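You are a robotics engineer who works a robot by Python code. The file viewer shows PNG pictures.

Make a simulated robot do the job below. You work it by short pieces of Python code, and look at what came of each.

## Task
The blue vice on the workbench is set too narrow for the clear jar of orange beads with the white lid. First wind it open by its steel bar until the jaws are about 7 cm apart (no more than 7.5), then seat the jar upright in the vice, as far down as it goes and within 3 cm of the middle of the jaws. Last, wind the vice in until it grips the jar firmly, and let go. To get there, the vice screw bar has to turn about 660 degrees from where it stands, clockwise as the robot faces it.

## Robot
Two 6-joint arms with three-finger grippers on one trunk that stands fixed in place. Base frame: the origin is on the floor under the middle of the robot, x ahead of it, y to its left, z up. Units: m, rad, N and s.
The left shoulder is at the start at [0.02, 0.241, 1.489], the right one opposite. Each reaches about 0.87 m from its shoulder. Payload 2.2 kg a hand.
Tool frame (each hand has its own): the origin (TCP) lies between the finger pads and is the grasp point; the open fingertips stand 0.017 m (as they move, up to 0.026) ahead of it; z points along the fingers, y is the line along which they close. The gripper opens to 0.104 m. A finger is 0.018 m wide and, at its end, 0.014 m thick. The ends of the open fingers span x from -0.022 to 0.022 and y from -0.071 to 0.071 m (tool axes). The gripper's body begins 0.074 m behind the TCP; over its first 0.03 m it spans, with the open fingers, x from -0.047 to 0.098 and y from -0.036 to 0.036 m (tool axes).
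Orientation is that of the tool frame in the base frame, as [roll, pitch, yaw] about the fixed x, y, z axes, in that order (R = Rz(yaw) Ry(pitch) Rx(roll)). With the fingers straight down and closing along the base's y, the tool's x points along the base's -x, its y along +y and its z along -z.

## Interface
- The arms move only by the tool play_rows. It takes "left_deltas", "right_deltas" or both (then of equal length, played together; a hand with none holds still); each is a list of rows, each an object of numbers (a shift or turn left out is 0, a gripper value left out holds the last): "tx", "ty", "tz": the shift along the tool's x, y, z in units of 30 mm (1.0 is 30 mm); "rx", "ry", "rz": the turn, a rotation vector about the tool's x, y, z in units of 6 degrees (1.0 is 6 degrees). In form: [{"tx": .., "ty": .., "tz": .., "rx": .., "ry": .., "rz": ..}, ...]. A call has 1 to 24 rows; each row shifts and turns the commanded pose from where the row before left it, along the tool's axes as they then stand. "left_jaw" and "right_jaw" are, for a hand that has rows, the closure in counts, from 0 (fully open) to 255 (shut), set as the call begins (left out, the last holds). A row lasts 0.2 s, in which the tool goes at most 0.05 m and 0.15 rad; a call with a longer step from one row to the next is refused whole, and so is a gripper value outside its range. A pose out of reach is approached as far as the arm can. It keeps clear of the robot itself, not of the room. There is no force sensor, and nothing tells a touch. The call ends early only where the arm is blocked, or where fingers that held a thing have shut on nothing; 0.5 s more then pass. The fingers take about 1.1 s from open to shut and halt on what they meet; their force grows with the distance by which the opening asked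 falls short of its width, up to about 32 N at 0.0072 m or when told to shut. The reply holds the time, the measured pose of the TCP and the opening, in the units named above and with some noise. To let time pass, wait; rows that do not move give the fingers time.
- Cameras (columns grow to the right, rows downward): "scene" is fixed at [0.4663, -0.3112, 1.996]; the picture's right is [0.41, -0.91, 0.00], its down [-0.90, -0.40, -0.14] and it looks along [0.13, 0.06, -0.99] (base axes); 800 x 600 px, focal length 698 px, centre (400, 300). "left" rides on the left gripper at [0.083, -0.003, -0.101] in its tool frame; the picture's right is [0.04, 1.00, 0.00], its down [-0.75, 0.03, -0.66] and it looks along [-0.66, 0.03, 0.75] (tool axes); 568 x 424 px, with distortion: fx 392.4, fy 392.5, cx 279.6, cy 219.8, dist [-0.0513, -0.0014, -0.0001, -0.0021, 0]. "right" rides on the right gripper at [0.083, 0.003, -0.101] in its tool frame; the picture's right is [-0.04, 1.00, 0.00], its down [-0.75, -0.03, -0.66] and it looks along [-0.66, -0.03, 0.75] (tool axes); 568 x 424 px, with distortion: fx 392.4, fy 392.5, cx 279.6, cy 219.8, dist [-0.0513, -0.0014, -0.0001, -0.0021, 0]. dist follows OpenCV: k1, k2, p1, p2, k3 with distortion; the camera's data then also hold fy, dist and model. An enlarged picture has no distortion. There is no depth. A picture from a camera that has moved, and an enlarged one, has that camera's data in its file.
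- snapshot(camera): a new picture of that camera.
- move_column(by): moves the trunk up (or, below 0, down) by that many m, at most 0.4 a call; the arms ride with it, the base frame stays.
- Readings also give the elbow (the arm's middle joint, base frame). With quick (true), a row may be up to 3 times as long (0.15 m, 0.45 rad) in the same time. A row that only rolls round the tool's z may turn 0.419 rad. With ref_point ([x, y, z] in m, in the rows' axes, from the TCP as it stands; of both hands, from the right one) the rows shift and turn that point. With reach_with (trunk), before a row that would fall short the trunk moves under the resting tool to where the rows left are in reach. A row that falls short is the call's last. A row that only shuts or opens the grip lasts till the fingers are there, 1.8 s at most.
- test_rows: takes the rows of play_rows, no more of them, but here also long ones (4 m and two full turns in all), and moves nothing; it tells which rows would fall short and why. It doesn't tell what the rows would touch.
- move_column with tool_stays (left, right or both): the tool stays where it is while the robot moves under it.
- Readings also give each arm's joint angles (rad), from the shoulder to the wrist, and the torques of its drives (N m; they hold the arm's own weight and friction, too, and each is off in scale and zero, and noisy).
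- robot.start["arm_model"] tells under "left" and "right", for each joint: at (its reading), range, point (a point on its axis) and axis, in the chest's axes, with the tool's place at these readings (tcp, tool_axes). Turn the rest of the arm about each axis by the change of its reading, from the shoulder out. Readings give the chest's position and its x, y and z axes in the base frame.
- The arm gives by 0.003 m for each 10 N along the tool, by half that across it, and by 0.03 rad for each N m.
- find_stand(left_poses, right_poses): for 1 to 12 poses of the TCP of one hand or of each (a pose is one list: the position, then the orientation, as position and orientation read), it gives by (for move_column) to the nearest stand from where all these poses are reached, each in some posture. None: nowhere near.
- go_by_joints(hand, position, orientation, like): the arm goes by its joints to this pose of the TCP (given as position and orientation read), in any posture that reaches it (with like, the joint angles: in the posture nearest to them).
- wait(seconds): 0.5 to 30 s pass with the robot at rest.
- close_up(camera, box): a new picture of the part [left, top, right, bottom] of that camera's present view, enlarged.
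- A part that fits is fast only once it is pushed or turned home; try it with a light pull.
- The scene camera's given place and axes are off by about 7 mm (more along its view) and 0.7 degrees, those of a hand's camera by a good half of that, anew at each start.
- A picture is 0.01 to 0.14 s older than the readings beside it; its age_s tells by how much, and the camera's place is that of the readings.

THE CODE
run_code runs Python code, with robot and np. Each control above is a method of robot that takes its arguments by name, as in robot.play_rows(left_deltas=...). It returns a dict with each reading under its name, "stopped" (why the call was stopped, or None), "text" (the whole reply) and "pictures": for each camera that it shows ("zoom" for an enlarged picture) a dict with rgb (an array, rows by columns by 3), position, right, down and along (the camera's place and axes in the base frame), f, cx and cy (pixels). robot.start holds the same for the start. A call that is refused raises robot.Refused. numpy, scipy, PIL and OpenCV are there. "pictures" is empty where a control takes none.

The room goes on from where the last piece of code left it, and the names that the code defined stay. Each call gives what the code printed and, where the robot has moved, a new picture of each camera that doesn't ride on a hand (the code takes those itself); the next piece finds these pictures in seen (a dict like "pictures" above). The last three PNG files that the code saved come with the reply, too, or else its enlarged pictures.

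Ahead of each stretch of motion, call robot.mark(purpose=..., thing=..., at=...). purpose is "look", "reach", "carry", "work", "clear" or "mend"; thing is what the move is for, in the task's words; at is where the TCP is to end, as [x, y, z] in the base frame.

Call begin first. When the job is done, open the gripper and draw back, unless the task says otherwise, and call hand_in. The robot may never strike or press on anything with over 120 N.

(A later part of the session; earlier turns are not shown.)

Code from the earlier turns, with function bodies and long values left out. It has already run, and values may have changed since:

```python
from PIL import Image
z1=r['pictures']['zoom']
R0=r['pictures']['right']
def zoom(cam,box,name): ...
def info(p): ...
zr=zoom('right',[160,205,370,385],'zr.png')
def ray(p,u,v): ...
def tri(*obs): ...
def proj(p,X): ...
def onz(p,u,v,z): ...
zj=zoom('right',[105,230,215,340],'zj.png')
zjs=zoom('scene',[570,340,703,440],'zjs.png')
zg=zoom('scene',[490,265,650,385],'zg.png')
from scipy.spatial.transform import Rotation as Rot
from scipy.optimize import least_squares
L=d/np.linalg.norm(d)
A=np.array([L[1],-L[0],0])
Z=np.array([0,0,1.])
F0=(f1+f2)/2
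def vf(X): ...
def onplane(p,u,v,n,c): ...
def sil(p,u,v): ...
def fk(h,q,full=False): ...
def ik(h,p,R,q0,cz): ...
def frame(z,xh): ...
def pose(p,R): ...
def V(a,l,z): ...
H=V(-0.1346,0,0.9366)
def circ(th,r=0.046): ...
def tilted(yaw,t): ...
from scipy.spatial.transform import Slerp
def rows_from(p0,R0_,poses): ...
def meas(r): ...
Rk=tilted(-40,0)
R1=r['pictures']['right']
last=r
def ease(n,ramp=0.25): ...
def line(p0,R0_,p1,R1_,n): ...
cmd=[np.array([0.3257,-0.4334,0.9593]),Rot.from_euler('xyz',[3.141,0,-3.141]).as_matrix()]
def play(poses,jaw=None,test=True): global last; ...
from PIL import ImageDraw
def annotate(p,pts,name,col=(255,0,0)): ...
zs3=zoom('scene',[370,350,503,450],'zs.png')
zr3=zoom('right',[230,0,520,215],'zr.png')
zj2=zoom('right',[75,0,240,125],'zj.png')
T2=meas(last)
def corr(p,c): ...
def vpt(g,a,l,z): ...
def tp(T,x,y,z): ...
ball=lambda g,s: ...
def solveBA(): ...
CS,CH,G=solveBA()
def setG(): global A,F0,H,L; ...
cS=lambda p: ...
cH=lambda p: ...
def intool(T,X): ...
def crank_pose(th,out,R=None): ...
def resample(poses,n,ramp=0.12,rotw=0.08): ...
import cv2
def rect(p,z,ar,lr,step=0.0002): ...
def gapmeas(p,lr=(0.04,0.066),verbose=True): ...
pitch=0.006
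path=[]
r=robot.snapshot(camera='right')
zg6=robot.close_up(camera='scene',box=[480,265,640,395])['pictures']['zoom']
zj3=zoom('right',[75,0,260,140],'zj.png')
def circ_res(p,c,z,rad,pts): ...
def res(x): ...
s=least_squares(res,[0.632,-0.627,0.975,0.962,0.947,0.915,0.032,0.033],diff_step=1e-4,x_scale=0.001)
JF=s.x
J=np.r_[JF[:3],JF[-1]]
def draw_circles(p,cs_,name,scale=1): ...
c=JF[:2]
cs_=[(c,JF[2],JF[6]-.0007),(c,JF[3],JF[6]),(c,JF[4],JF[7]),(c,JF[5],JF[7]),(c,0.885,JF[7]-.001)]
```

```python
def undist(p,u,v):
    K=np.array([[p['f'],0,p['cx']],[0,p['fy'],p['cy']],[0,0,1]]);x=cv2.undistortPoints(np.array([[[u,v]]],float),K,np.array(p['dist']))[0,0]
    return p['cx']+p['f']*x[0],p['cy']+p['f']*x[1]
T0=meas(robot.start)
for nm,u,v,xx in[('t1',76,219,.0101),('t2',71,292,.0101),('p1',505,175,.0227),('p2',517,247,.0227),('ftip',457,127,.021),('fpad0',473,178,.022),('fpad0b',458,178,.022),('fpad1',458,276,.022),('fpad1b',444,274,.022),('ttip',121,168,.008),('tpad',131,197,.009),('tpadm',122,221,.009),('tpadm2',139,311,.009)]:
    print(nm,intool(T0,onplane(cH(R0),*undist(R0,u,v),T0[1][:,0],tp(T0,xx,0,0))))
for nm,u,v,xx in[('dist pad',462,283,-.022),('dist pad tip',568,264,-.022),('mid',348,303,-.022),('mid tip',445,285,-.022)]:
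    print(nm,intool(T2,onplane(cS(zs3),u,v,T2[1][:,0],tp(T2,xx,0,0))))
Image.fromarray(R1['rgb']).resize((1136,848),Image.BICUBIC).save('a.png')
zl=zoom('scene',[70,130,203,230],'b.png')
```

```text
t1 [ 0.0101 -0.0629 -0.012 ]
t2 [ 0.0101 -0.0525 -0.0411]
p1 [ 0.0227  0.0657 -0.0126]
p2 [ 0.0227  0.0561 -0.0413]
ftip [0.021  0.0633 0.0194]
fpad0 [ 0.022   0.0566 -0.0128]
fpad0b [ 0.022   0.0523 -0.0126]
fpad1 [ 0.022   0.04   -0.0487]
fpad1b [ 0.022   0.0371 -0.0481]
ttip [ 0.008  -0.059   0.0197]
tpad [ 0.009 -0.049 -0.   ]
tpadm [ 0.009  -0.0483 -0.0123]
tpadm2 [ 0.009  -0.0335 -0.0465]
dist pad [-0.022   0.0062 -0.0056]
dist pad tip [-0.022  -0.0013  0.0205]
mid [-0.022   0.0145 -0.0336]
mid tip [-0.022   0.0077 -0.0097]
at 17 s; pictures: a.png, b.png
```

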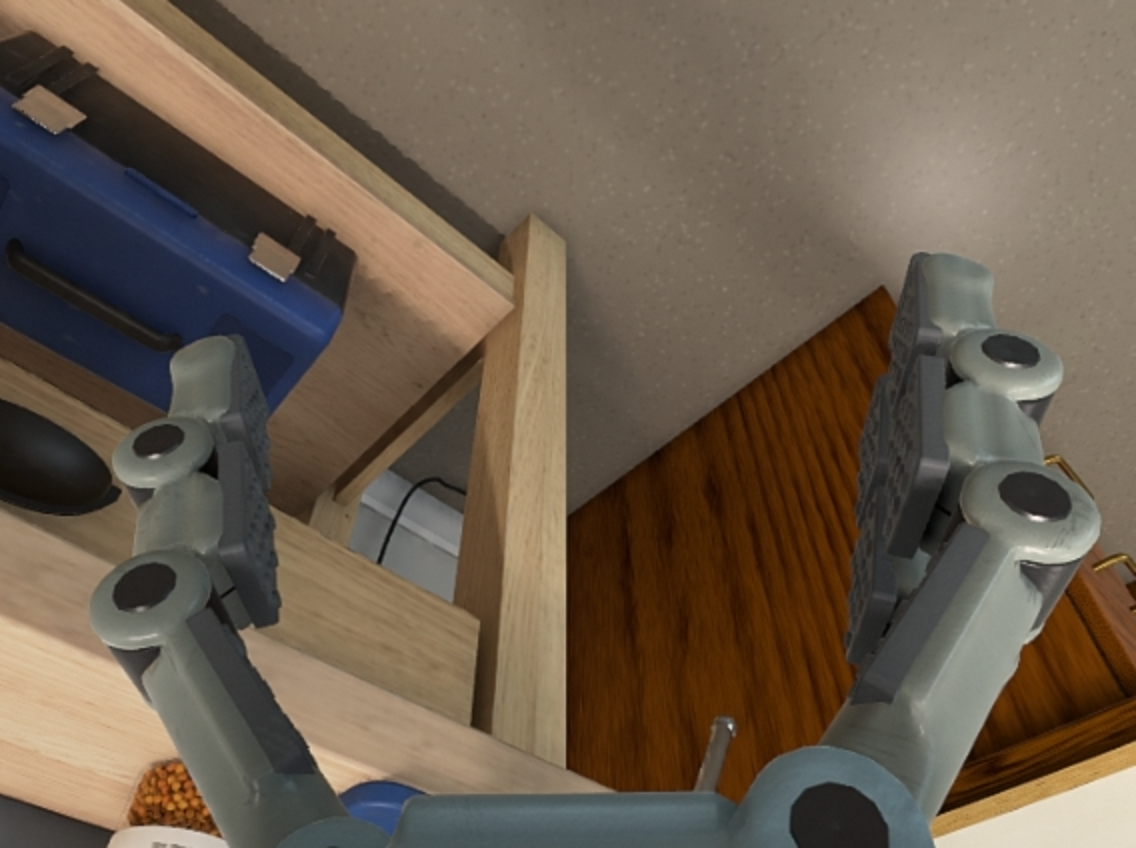

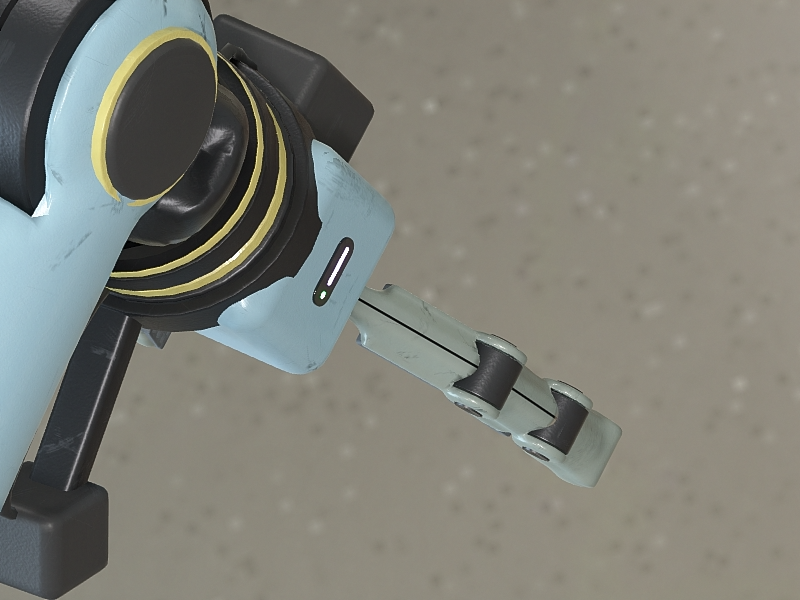

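```python
from scipy.interpolate import CubicSpline, BSpline
def grip_pts(w):
    ang=np.radians(33.5*w/0.104);pts=[]
    chain=np.array([[.022,-.080],[.0272,-.0325],[.019,-.004],[.0075,.0175]])
    c,s=np.cos(ang),np.sin(ang);ch=chain[0]+(chain-chain[0])@np.array([[c,-s],[s,c]])
    yz=np.vstack([np.linspace(ch[i],ch[i+1],6) for i in range(3)])
    for xs,sg in(((-.016,-.01,.01,.016),1),((-.003,.003),-1)):
        for x in xs:
            for y,z in yz: pts.append([x,sg*y,z,.0078])
    for x in(-.047,0,.035):
        for y in(-.036,0,.036):
            for z in(-.074,-.1,-.13,-.16): pts.append([x,y,z,0.002])
    for x,z in((.099,-.087),(.114,-.104),(.067,-.115),(.082,-.132),(.083,-.101)):
        for y in(-.025,0,.028): pts.append([x,y,z,0.002])
    pts.append([0,0,-.212,.055]);return np.array(pts)
def clear(poses,w,gap=0.0726,barth=140,jar=None,skip=()):
    gp=grip_pts(w);o=gap-0.0618
    boxes=dict(fj=([0,-.0707,.975],[.026,.0707,1.005]),mj=([-gap-.026,-.0707,.975],[-gap,.0707,1.005]),fb=([.006,-.04,.885],[.105,.04,1.0]),base=([0,-.086,.885],[.113,.086,.902]),mb=([-.118-o,-.037,.91],[-gap-.006,.037,.96]),mb2=([-.105-o,-.037,.91],[-gap-.006,.037,1.0]),bench=([-.005,-2,0],[1,.13,.885]),panel=([.14,-.5,.885],[.4,-.11,.97]),hub=([-.147-o,-.015,.911],[-.118-o,.015,.942]))
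    out={}
    for i,(p,R) in enumerate(poses):
        X=p+gp[:,:3]@R.T;Y=np.c_[(X-F0)@A,(X-F0)@L,X[:,2]];ds={}
        for k,(lo,hi) in boxes.items(): ds[k]=(np.linalg.norm(np.maximum(0,np.maximum(np.array(lo)-Y,Y-np.array(hi))),axis=1)-gp[:,3]).min()
        u=circ(barth,1);D=X-(H-o*A);s=np.clip(D@u,-.076,.076);ds['bar']=(np.linalg.norm(D-s[:,None]*u,axis=1)-gp[:,3]-np.where(abs(s)>.066,.008,.0055)).min()
        if jar is not None:
            ds['jar']=(np.hypot(np.maximum(0,np.linalg.norm(X[:,:2]-jar[:2],axis=1)-.033),np.maximum(0,X[:,2]-jar[2]))-gp[:,3]).min()
        for k,v in ds.items():
            if k not in out or v<out[k][0]: out[k]=(v,i)
    print({k:(round(float(v)*1000),i) for k,(v,i) in out.items() if v<0.04})
def bez(ctrl,n=60):
    from scipy.special import comb
    ctrl=np.array(ctrl);m=len(ctrl)-1;t=np.linspace(0,1,n)[:,None]
    return sum(comb(m,i)*t**i*(1-t)**(m-i)*ctrl[i] for i in range(m+1))
def sm(u): u=np.clip(u,0,1);return u*u*(3-2*u)
def curve(ctrl,Ra,Rb,u0=0,u1=1,n=60):
    Ps=bez(ctrl,n);s=np.r_[0,np.cumsum(np.linalg.norm(np.diff(Ps,axis=0),axis=1))];s/=s[-1]
    sl=Slerp([0,1],Rot.from_matrix([Ra,Rb]));return [(p,sl(float(sm((x-u0)/(u1-u0)))).as_matrix()) for p,x in zip(Ps,s)]
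def steps(poses,start=None):
    st=cmd if start is None else start
    rw=rows_from(st[0],st[1],poses);print('max step m',round(max(np.linalg.norm([r['tx'],r['ty'],r['tz']]) for r in rw)*.03,4),'rad',round(np.radians(6*max(np.linalg.norm([r['rx'],r['ry'],r['rz']]) for r in rw)),3))
JAR=np.array([0.6302,-0.6263,0.980]);gpos=np.array([JAR[0],JAR[1],0.960])
for yaw in(-25,-20,-15,-10):
    Rg=tilted(yaw,50);print(yaw,ik('right',gpos,Rg,[.6,.7,0,1,.5,-1,0],1.288)[0].round(2));clear([(gpos-d*Rg[:,2],Rg) for d in np.linspace(0,.08,17)],0.088,jar=JAR)
Rg=tilted(-15,50);hd=np.array([np.cos(np.radians(-15)),np.sin(np.radians(-15)),0])
c0=cmd[0];mid=V(-0.198,-0.078,0.925)
p1=resample(curve([c0,V(-0.19,-0.055,0.917),mid],Rk,Rk),5,0.4);clear(p1,0);steps(p1)
p2=resample(curve([mid,V(-0.18,-0.19,0.97),gpos-0.11*hd+0.05*Z,gpos-0.06*hd+0.03*Z,gpos],Rk,Rg,0,0.8),20,0.3);clear(p2,0.088,jar=JAR);steps(p2,p1[-1])
print(robot.test_rows(right_deltas=rows_from(cmd[0],cmd[1],p1[1:]+p2))['text'])
```

```text
-25 [ 0.67  0.65  0.    0.99  0.43 -1.05  0.11]
{'fj': (14, 11), 'fb': (31, 0), 'base': (30, 0), 'panel': (36, 0), 'jar': (13, 0)}
-20 [ 0.67  0.67  0.    0.97  0.52 -1.04 -0.01]
{'fj': (15, 9), 'fb': (31, 0), 'base': (30, 0), 'panel': (32, 0), 'jar': (13, 0)}
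-15 [ 0.68  0.68  0.    0.94  0.61 -1.03 -0.14]
{'fj': (15, 7), 'fb': (32, 0), 'base': (31, 0), 'panel': (28, 0), 'jar': (13, 0)}
-10 [ 0.69  0.7   0.    0.91  0.7  -1.03 -0.27]
{'fj': (15, 5), 'fb': (33, 0), 'base': (31, 0), 'panel': (25, 0), 'jar': (13, 0)}
{'mb': (12, 0), 'mb2': (24, 0), 'hub': (14, 0), 'bar': (1, 0)}
max step m 0.0143 rad 0.0
{'fj': (15, 16), 'mj': (32, 8), 'fb': (32, 19), 'base': (31, 19), 'panel': (28, 19), 'hub': (25, 0), 'bar': (31, 0), 'jar': (13, 19)}
max step m 0.0219 rad 0.11
every row is in reach
at 17 s; pictures: scene
```

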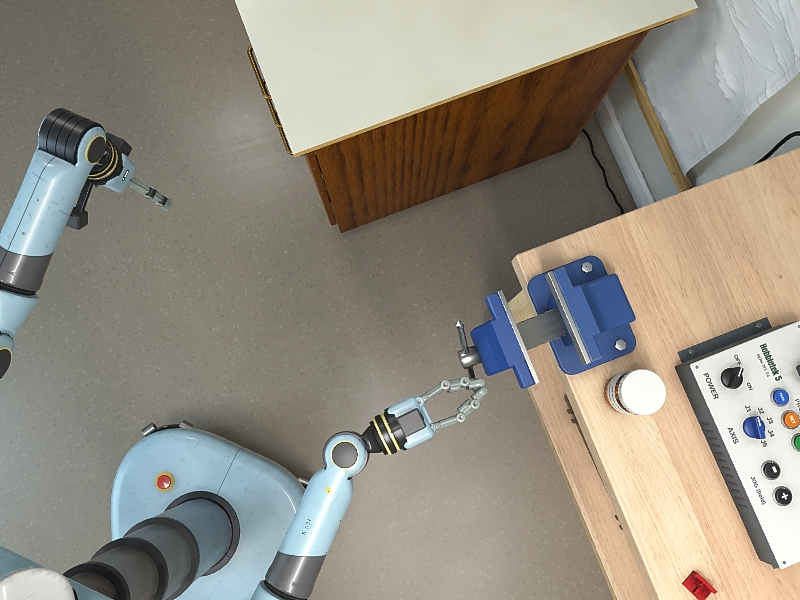

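```python
Rg=tilted(-22,50);hd=np.array([np.cos(np.radians(-22)),np.sin(np.radians(-22)),0])
p2=resample(curve([mid,V(-0.18,-0.19,0.97),gpos-0.11*hd+0.05*Z,gpos-0.06*hd+0.03*Z,gpos],Rk,Rg,0,0.8),18,0.3);clear(p2,0.088,jar=JAR);steps(p2,p1[-1])
robot.mark(purpose='clear',thing='steel bar of the blue vice',at=mid.tolist())
r=play(p1)
robot.mark(purpose='reach',thing='clear jar of orange beads with the white lid',at=gpos.tolist())
if r and r['stopped'] is None: r=play(p2,jaw=38)
r=robot.snapshot(camera='right');R4=r['pictures']['right'];Image.fromarray(R4['rgb']).save('r.png');T4=meas(last)
zh4=zoom('right',[0,0,568,424],'zh.png')
cs_=[(JAR,0.980,.032),(JAR,0.9665,.0325),(JAR,0.952,.033),(JAR,0.917,.033)]
draw_circles(cH(zh4),cs_,'zh.png',2)
zjs4=zoom('scene',[550,320,710,440],'zjs.png')
```

```text
{'fj': (14, 14), 'mj': (27, 7), 'fb': (31, 17), 'base': (30, 17), 'panel': (34, 17), 'hub': (25, 0), 'bar': (31, 0), 'jar': (13, 17)}
max step m 0.024 rad 0.117
stopped None t 18.3 vf [-0.1981 -0.0766  0.9255] err mm [-0.1  1.4  0.5] rot deg [-0.06  0.03 -0.03] w 0.0 
 q [-0.126, 0.058, 0.0, 1.758, -1.47, -0.709, 1.513] tau [6.76, 1.84, 0.01, 13.35, -1.03, 0.02, 0.04]
stopped None t 22.8 vf [ 0.0668 -0.1379  0.9597] err mm [-0.2 -0.2 -0.3] rot deg [ 0.23 -0.28 -0.1 ] w 0.0883 
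 q [0.656, 0.675, 0.0, 1.03, 0.499, -1.052, 0.056] tau [14.39, 8.94, -0.05, 11.47, 0.25, 0.88, 0.02]
at 23 s; pictures: scene, r.png, zh.png, zjs.png
```

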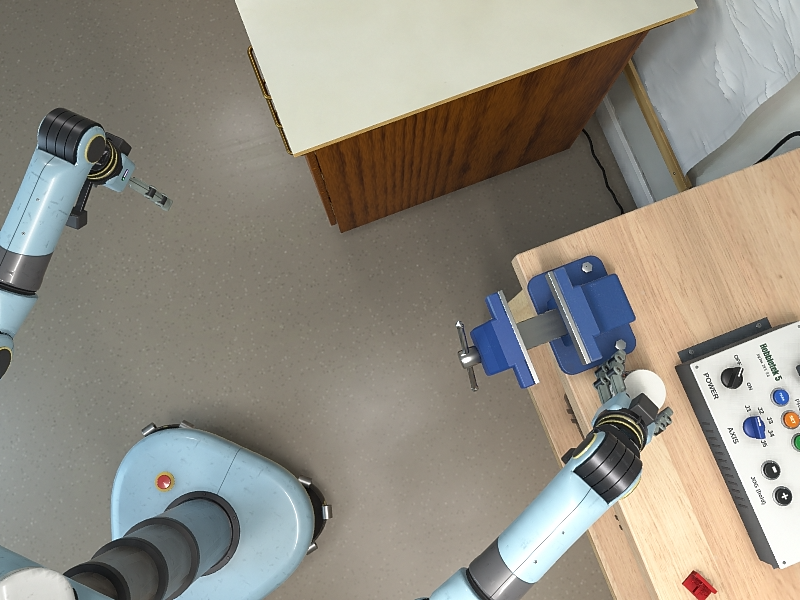

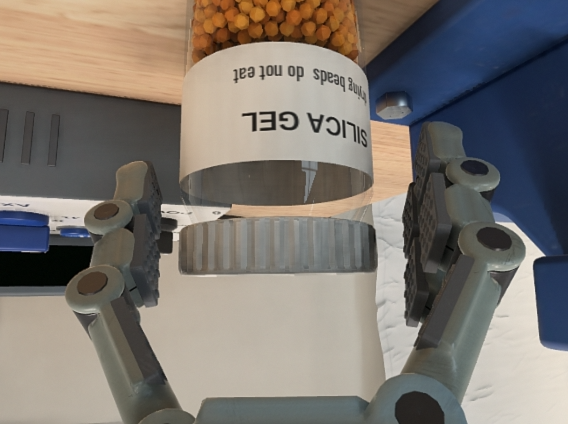

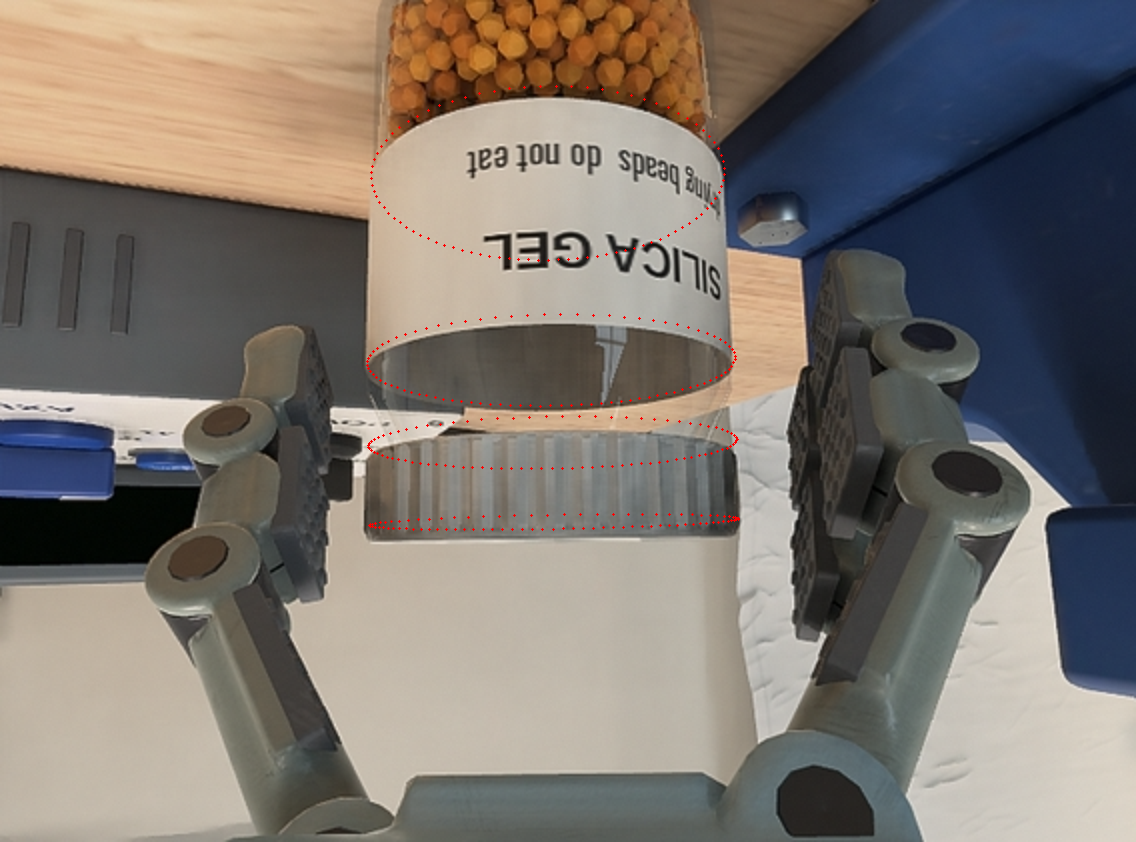

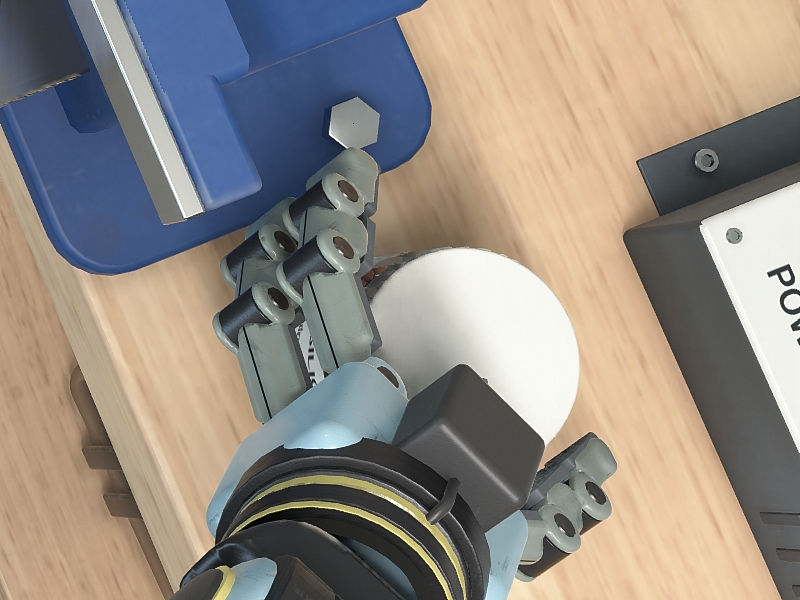

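```python
r=play([(cmd[0],cmd[1])],jaw=255,test=False);T5=meas(last)
zh5=zoom('right',[0,0,568,424],'zh.png')
cs_=[(JAR,0.9818,.032),(JAR,0.968,.0325),(JAR,0.953,.033),(JAR,0.9185,.033)]
draw_circles(cH(zh5),cs_,'zh.png',2)
zjs5=zoom('scene',[550,320,710,440],'zjs.png')
```

```text
stopped None t 24.0 vf [ 0.0668 -0.1384  0.9588] err mm [-0.3 -0.7 -1.2] rot deg [-0.18 -0.05  0.03] w 0.0681 
 q [0.661, 0.677, 0.0, 1.025, 0.506, -1.058, 0.052] tau [14.31, 8.12, 0.09, 11.03, 0.21, 0.92, 0.0]
at 24 s; pictures: scene, zh.png, zjs.png
```

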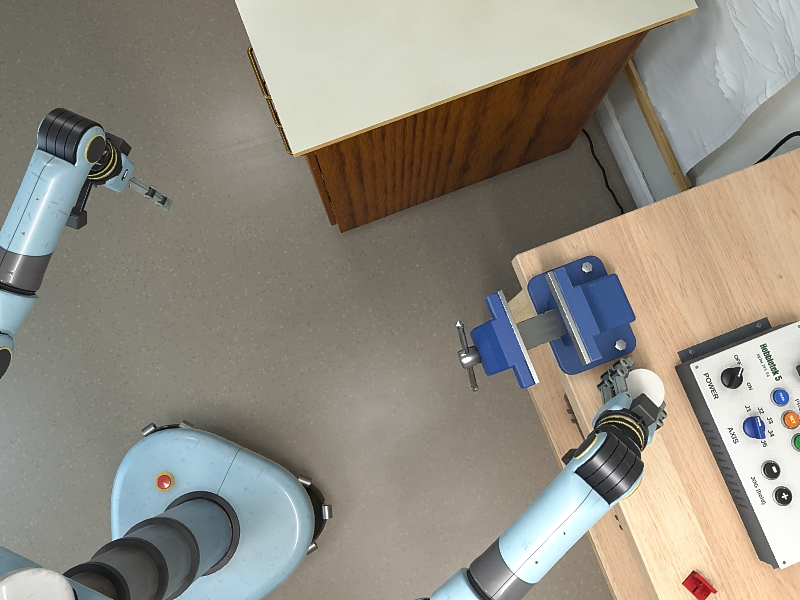

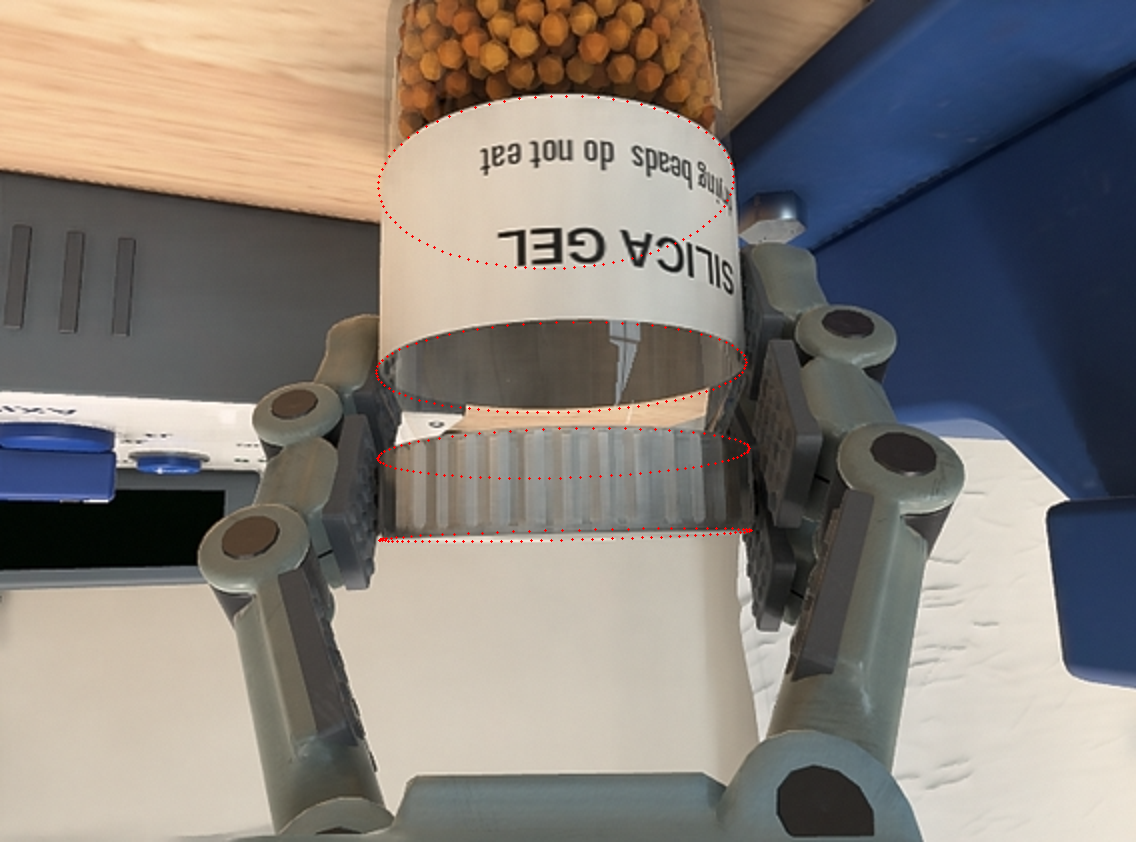

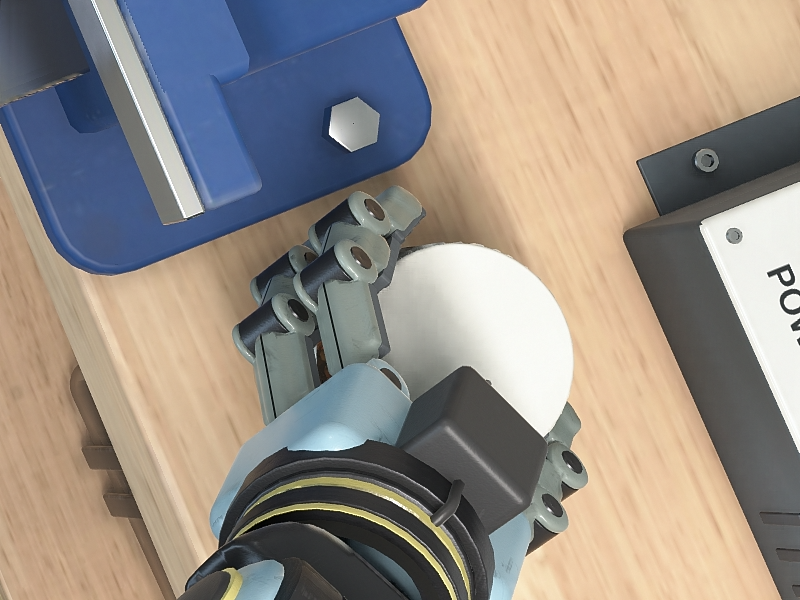

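```python
Rv=tilted(-45,50);over=V(-0.0363,0,1.092)
def jarclear(poses):
    best=(1,0)
    for i,(p,R) in enumerate(poses):
        y=vf(p);zb_=p[2]-0.075
        for lo,hi,zt_ in(((-.1,-.0707),(.026,.0707),1.005),((0,-.04),(.105,.04),1.0)):
            dh=max(0,np.linalg.norm(np.maximum(0,np.maximum(np.array(lo)-y[:2],y[:2]-np.array(hi))))-.033)
            best=min(best,(np.hypot(dh,max(0,zb_-zt_)),i))
    return best
p3=resample(curve([gpos,gpos+0.13*Z,gpos+0.19*Z,over+0.04*Z,over],Rg,Rv,0.25,0.95),20,0.3)
jc=jarclear(p3);print(jc);clear(p3,0.068);steps(p3)
assert jc[0]>0.011
robot.mark(purpose='carry',thing='clear jar of orange beads with the white lid',at=V(-0.0363,0,1.02).tolist())
r=play(p3);T6=meas(last)
jar_in_tool=intool(T5,np.array([JAR[0],JAR[1],0.9815]));print(jar_in_tool)
top=T6[0]+T6[1]@jar_in_tool;print('top',vf(top))
zh6=zoom('right',[0,0,568,424],'zh.png')
def jar_circles(top): return [(top,top[2],.032),(top,top[2]-.0138,.0325),(top,top[2]-.0288,.033),(top,top[2]-.0633,.033),(top,top[2]-.096,.032)]
draw_circles(cH(zh6),jar_circles(top),'zh.png',2)
zjs6=zoom('scene',[480,265,640,385],'zjs0.png')
draw_circles(cS(zjs6),jar_circles(top),'zjs.png',1)
```

```text
(np.float64(0.012000000000000233), 19)
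{'fj': (22, 3), 'fb': (40, 3), 'base': (32, 0), 'panel': (36, 0)}
max step m 0.0197 rad 0.054
stopped None t 28.3 vf [-0.0371  0.0021  1.0892] err mm [-0.8  2.1 -2.8] rot deg [-0.12 -0.11 -0.04] w 0.0681 
 q [0.843, 0.278, 0.0, 1.398, -0.202, -1.651, 0.559] tau [18.09, 3.23, 0.07, 12.18, -0.4, 1.01, 0.03]
[-0.015   0.0006 -0.017 ]
top [-0.0366  0.0027  1.1119]
at 28 s; pictures: scene, zh.png, zjs0.png, zjs.png
```

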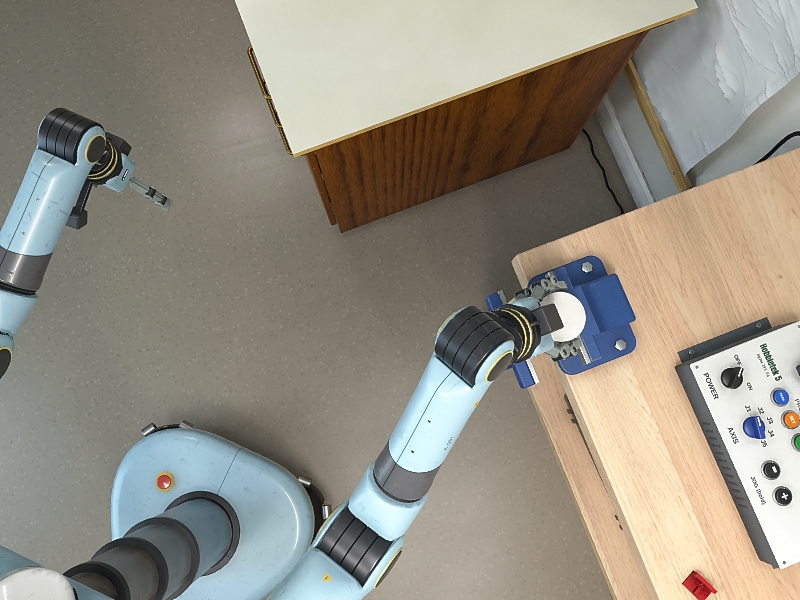

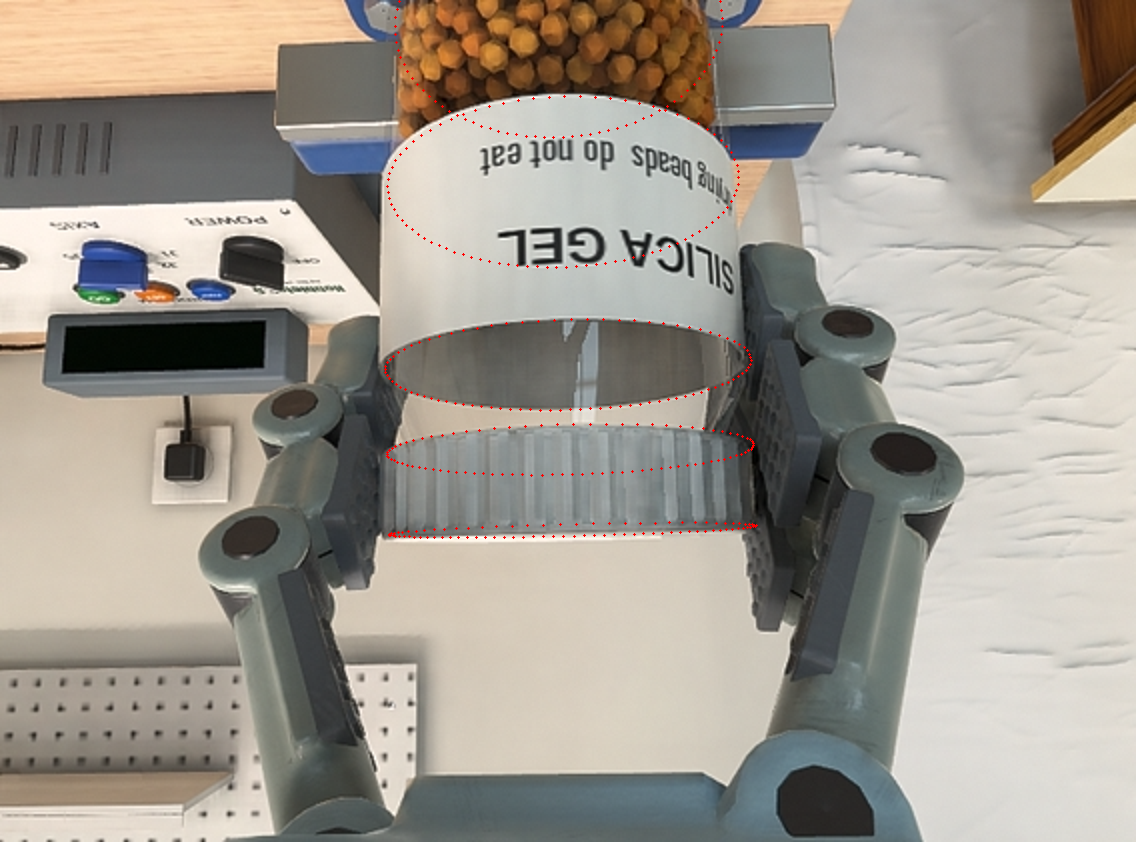

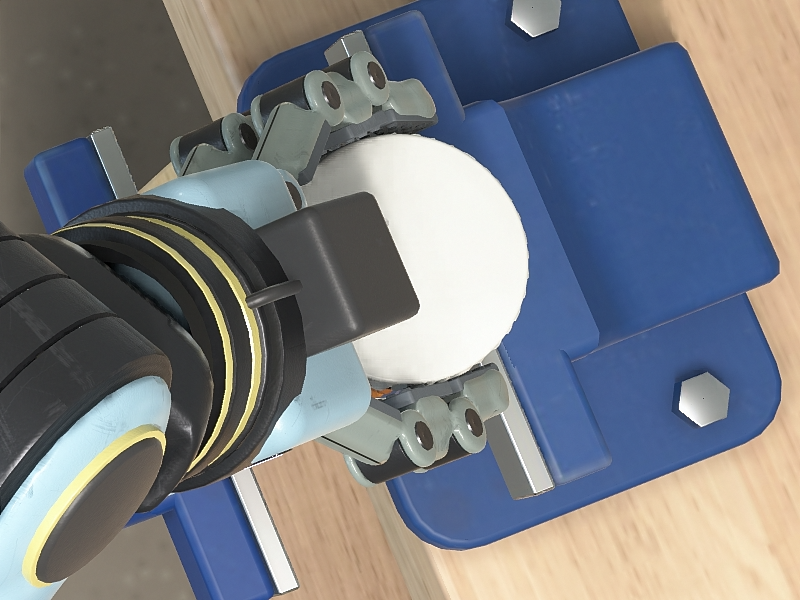

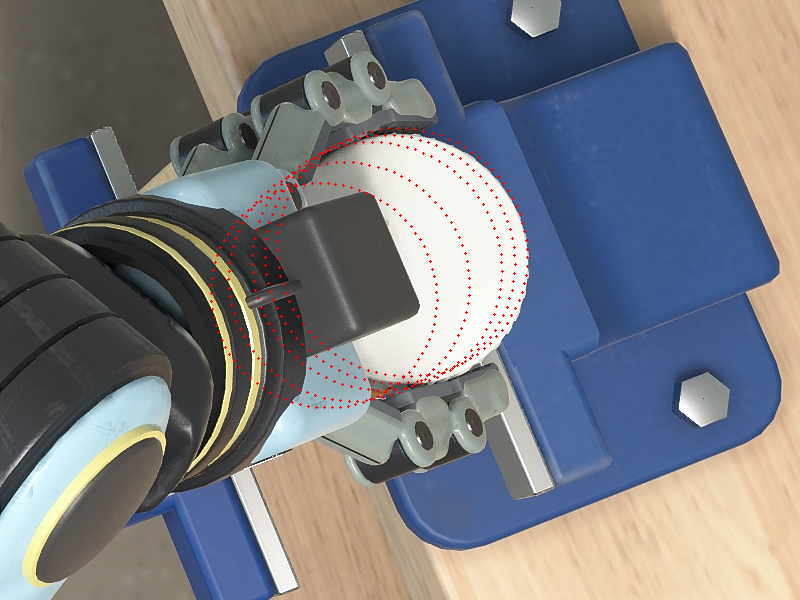

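```python
seat=V(-0.0358,-0.001,1.092-0.0705)
p4=[(over+(seat-over)*s,Rv) for s in (0.04,0.12,0.23,0.37,0.52,0.67,0.79,0.88,0.94,0.98,1.0)]
r=play(p4);T7=meas(last)
top=T7[0]+T7[1]@jar_in_tool;print('top',vf(top))
zh7=zoom('right',[0,0,568,424],'zh.png')
draw_circles(cH(zh7),jar_circles(top),'zh.png',2)
zjs7=zoom('scene',[480,265,640,385],'zjs0.png')
```

```text
stopped None t 30.7 vf [-0.0369  0.0001  1.0218] err mm [-1.1  1.1  0.3] rot deg [-0.2  -0.05  0.01] w 0.0681 
 q [0.738, 0.272, 0.0, 1.354, -0.202, -1.513, 0.616] tau [15.74, 3.13, -0.05, 10.95, -0.14, 0.67, 0.03]
top [-0.0364  0.0006  1.0445]
at 31 s; pictures: scene, zh.png, zjs0.png
```

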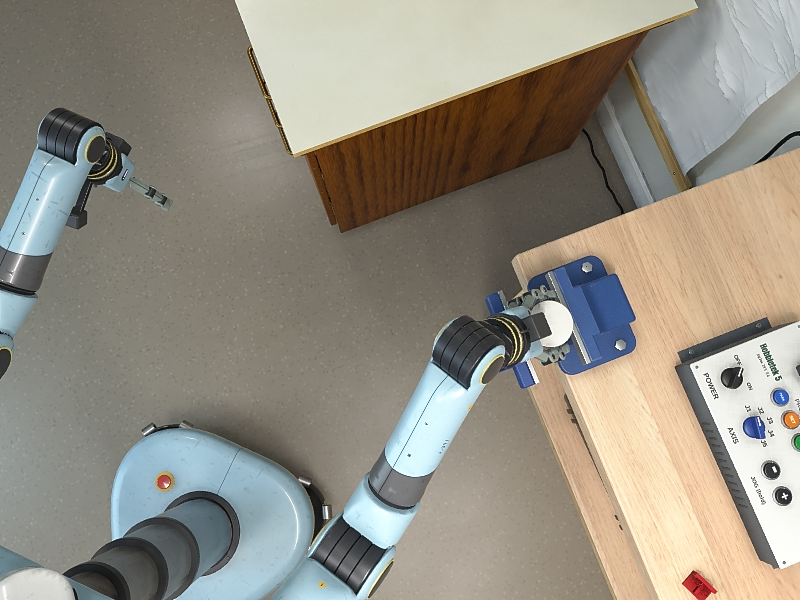

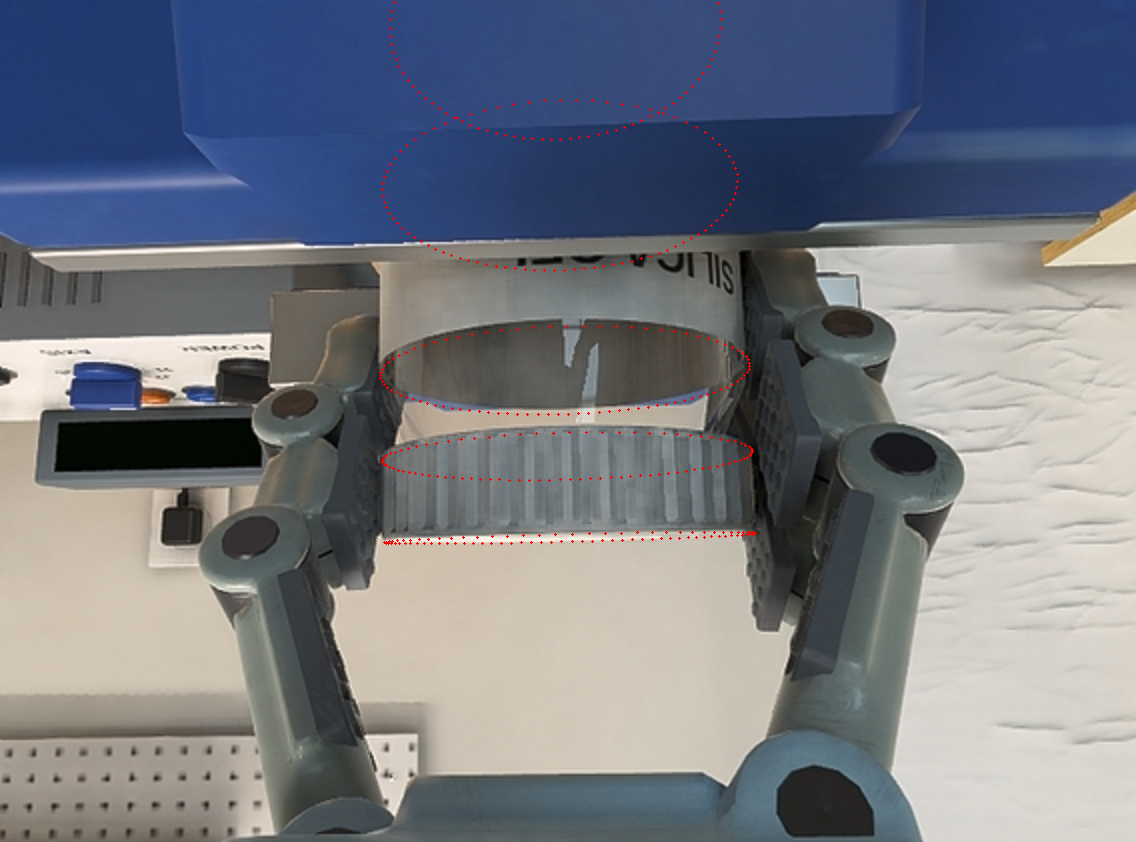

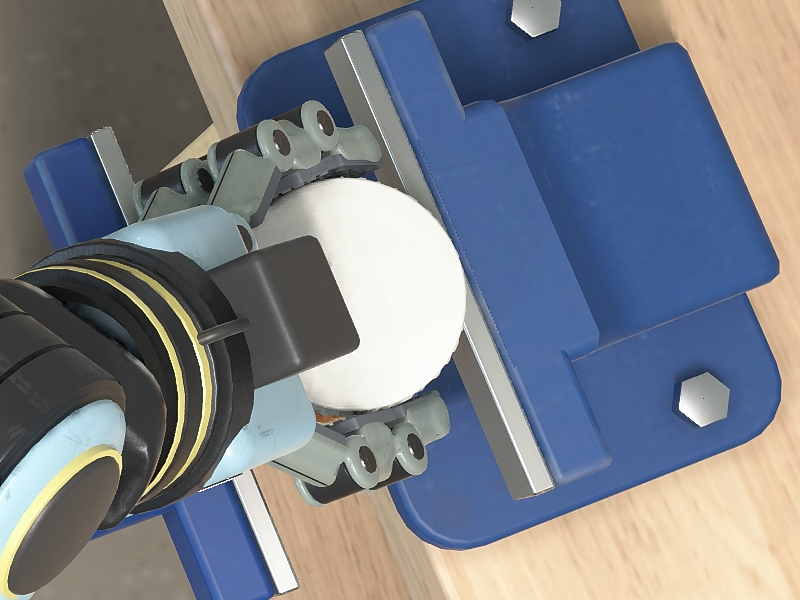

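```python
c0=cmd[0].copy()
r=play([(c0-0.002*Z,Rv),(c0-0.004*Z,Rv)]);T8=meas(last)
zh8=zoom('right',[0,0,568,424],'zh.png')
def shift(pa,pb,box):
    x0,y0,x1,y1=box;a=cv2.cvtColor(pa['rgb'],cv2.COLOR_RGB2GRAY).astype(np.float32);b=cv2.cvtColor(pb['rgb'],cv2.COLOR_RGB2GRAY).astype(np.float32)
    m=cv2.matchTemplate(b,a[y0:y1,x0:x1],cv2.TM_CCOEFF_NORMED);_,mx,_,(x,y)=cv2.minMaxLoc(m)
    f=lambda l,c,r_:0.5*(l-r_)/(l-2*c+r_)
    return np.array([x-x0+f(*m[y,x-1:x+2]),y-y0+f(*m[y-1:y+2,x]),mx])
print('jar',shift(zh7,zh8,(200,205,360,280)),'jaw',shift(zh7,zh8,(10,110,130,140)))
```

```text
stopped None t 31.3 vf [-0.0369  0.0001  1.0217] err mm [-1.1  1.1  4.2] rot deg [-0.24 -0.11  0.1 ] w 0.0681 
 q [0.74, 0.272, 0.0, 1.351, -0.201, -1.51, 0.618] tau [13.02, 1.86, -0.06, 7.16, 0.22, 0.32, 0.03]
jar [0.0035 0.0656 0.9959] jaw [-0.0041  0.845   0.9864]
at 31 s; pictures: scene, zh.png
```

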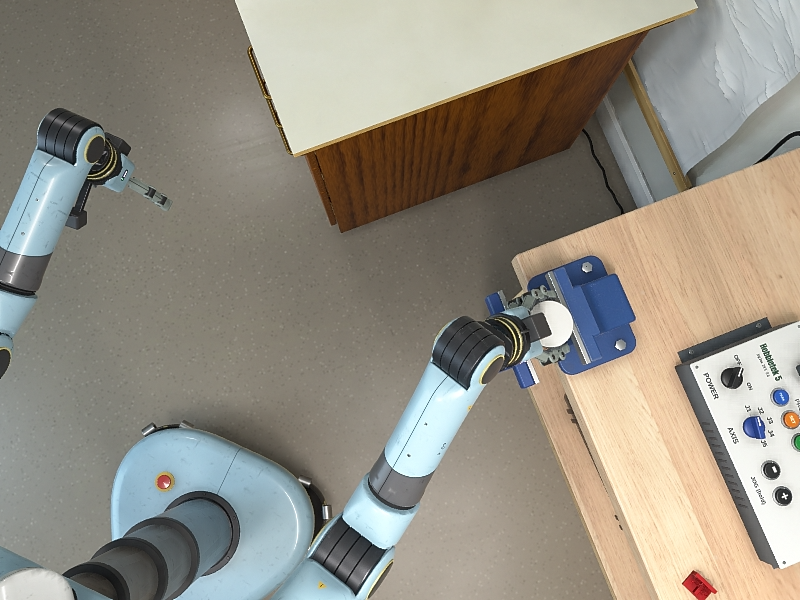

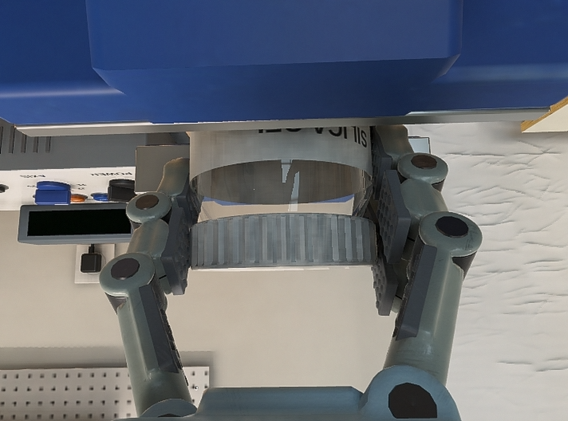

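```python
JV=V(-0.0364,0,1.0445)
OUT=0.0108+0.0007
rel=cmd[0]+0.003*Z
mid2=V(-0.135,-0.012,1.082);Rm=tilted(-42,36)
pre2=crank_pose(22,OUT+0.026)[0]
p5=resample(curve([rel,rel-0.06*Rv[:,2],V(-0.10,-0.003,1.085),mid2],Rv,Rm,0.3,1.0),9,0.35)
clear(p5,0.088,jar=JV);steps(p5,(rel,Rv))
p6=resample(curve([mid2,V(-0.20,-0.025,1.07),V(-0.215,-0.027,0.99),pre2],Rm,Rk,0,0.85),11,0.35)
clear(p6[:6],0.088,jar=JV);clear(p6,0.04,jar=JV);clear(p6,0.0,jar=JV);steps(p6,p5[-1]);print(vf(pre2))
print(robot.test_rows(right_deltas=rows_from(cmd[0],cmd[1],p5+p6))['text'])
```

```text
{'fj': (19, 0), 'mj': (14, 1), 'fb': (30, 0), 'mb2': (27, 1), 'jar': (12, 0)}
max step m 0.0184 rad 0.076
{'bar': (39, 5)}
{'mb': (31, 10), 'hub': (10, 10), 'bar': (13, 10)}
{'mb': (31, 10), 'hub': (9, 10), 'bar': (24, 10)}
max step m 0.0183 rad 0.123
[-0.1846 -0.0234  0.9718]
every row is in reach
at 31 s; pictures: scene
```

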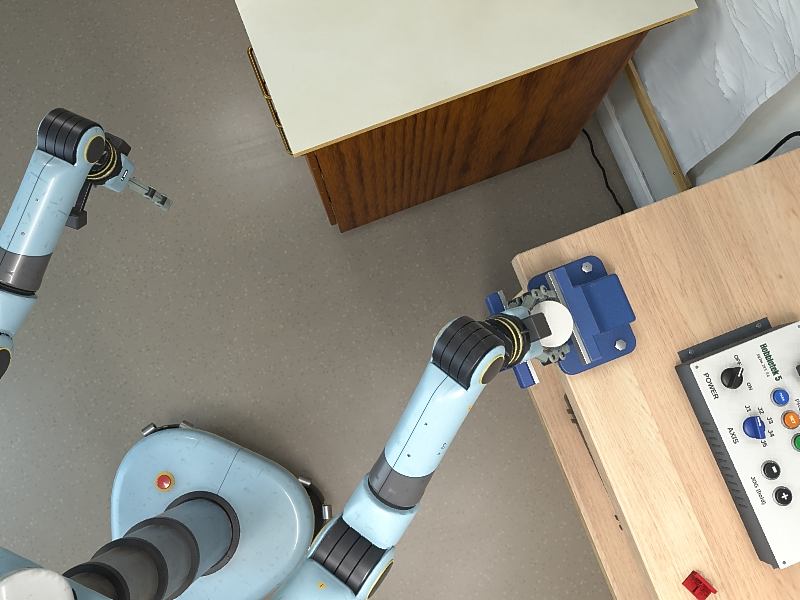

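```python
robot.mark(purpose='clear',thing='clear jar of orange beads with the white lid',at=mid2.tolist())
r=play([(cmd[0]+0.001*k*Z,Rv) for k in (1,2,3)],jaw=38,test=False)
assert r['right_width']>0.08
r=play(p5)
assert r['stopped'] is None
robot.mark(purpose='reach',thing='steel bar of the blue vice',at=pre2.tolist())
r=play(p6,jaw=255)
r=robot.snapshot(camera='right');Image.fromarray(r['pictures']['right']['rgb']).save('r.png')
zjs9=zoom('scene',[480,265,640,385],'zjs0.png')
zs9=zoom('scene',[410,305,543,405],'zs.png')
gapmeas(zjs9)
```

```text
stopped None t 32.8 vf [-0.0359 -0.0004  1.0182] err mm [-0.1  0.6 -2.3] rot deg [ 0.26  0.12 -0.21] w 0.0881 
 q [0.738, 0.271, 0.0, 1.347, -0.206, -1.513, 0.614] tau [17.4, 3.43, 0.06, 11.46, -0.51, 0.86, -0.05]
stopped None t 35.0 vf [-0.1352 -0.0118  1.0808] err mm [-0.2  0.2 -1.2] rot deg [-0.27 -0.14 -0.05] w 0.0881 
 q [0.494, 0.147, 0.0, 1.913, -0.429, -1.604, 0.522] tau [14.34, 1.97, 0.04, 10.18, -0.6, 0.98, -0.01]
stopped None t 37.5 vf [-0.1837 -0.024   0.9703] err mm [ 1.  -0.6 -1.5] rot deg [ 0.05  0.01 -0.1 ] w 0.0 
 q [0.012, -0.028, 0.0, 1.761, -1.389, -0.712, 1.295] tau [8.96, 0.55, -0.11, 13.89, -0.84, 0.36, -0.03]
[(np.float64(-79.5), np.float64(-3.3)), (np.float64(-79.0), np.float64(55.8)), (np.float64(-78.6), np.float64(-33.4)), (np.float64(-78.0), np.float64(-3.8)), (np.float64(-73.1), np.float64(-7.1)), (np.float64(-72.4), np.float64(-3.2)), (np.float64(-38.5), np.float64(-15.7)), (np.float64(-6.7), np.float64(17.7)), (np.float64(-0.9), np.float64(-3.7)), (np.float64(-0.4), np.float64(45.0)), (np.float64(0.0), np.float64(-32.1)), (np.float64(0.5), np.float64(-5.9)), (np.float64(5.7), np.float64(-4.8)), (np.float64(6.3), np.float64(-14.5)), (np.float64(6.8), np.float64(3.5)), (np.float64(9.2), np.float64(-3.3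))]
at 38 s; pictures: scene, r.png, zjs0.png, zs.png
```

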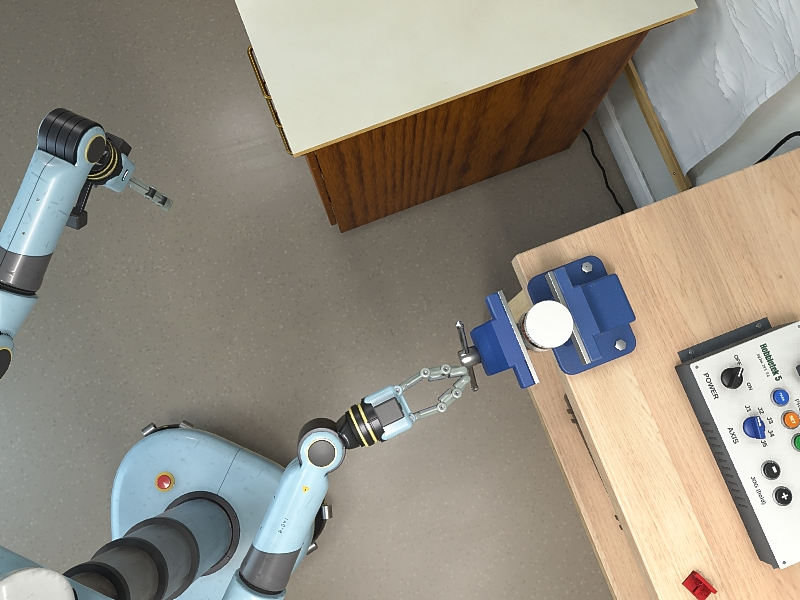

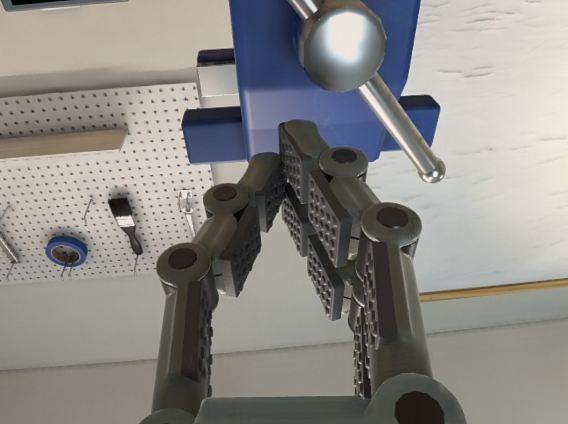

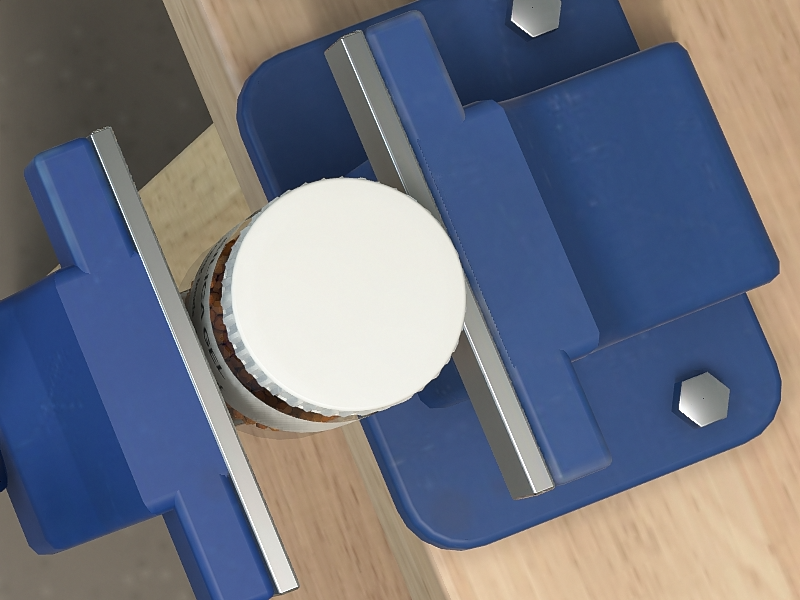

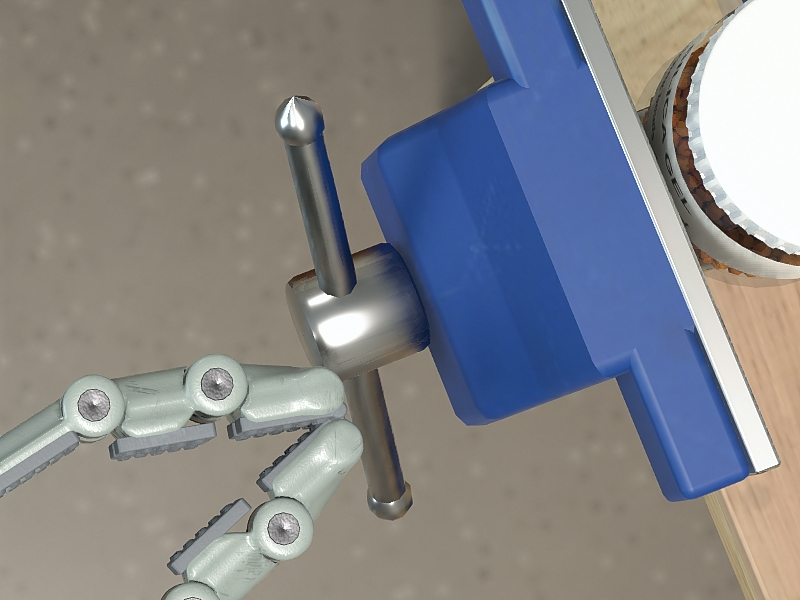

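```python
def out_at(th): return OUT-pitch*max(0,(-8-th))/360
path=[]
for u in np.linspace(0,1,30):
    path.append(crank_pose(22-22*(1-np.cos(u*np.pi/2)),OUT+0.026*(1-np.sin(u*np.pi/2))))
for th in np.linspace(-1,-335,160): path.append(crank_pose(th,out_at(th)))
robot.mark(purpose='work',thing='steel bar of the blue vice: wind it in on the jar',at=path[-1][0].tolist())
r=play(resample(path,24,0.15))
def barangle(p,u,v,out):
    X=onplane(p,u,v,A,H-out*A)-H;return np.degrees(np.arctan2(-X@L,X@Z)),np.linalg.norm(X)
def look():
    global zq,zw,zhh
    zhh=zoom('right',[0,0,568,424],'r.png')
    zq=zoom('scene',[480,265,640,385],'zjs0.png')
    zw=zoom('scene',[410,290,543,390],'zs.png')
    a,l,im=rect(cS(zq),G['zt'],(-0.085,0.005),(0.045,0.066),0.00002);d=np.gradient(cv2.GaussianBlur(im[...,0].mean(0)[None],(0,0),4)[0])
    m=a<-0.06;f=a>-0.003;print('gap mm',round((a[f][d[f].argmax()]-a[m][d[m].argmax()])*1000-6,2),'lid shift px',shift(zjs9,zq,(300,170,475,425)))
look()
```

```text
stopped None t 42.6 vf [-0.154  -0.0261  0.9701] err mm [-0.9 -0.3 -0.7] rot deg [-0.01  0.04 -0.09] w 0.0 
 q [0.073, 0.04, 0.0, 1.695, -1.332, -0.721, 1.306] tau [10.32, 1.16, 0.05, 13.92, -0.82, 0.57, -0.04]
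gap mm 67.26 lid shift px [12.6138 -5.1845  0.9738]
at 43 s; pictures: scene, r.png, zjs0.png, zs.png
```

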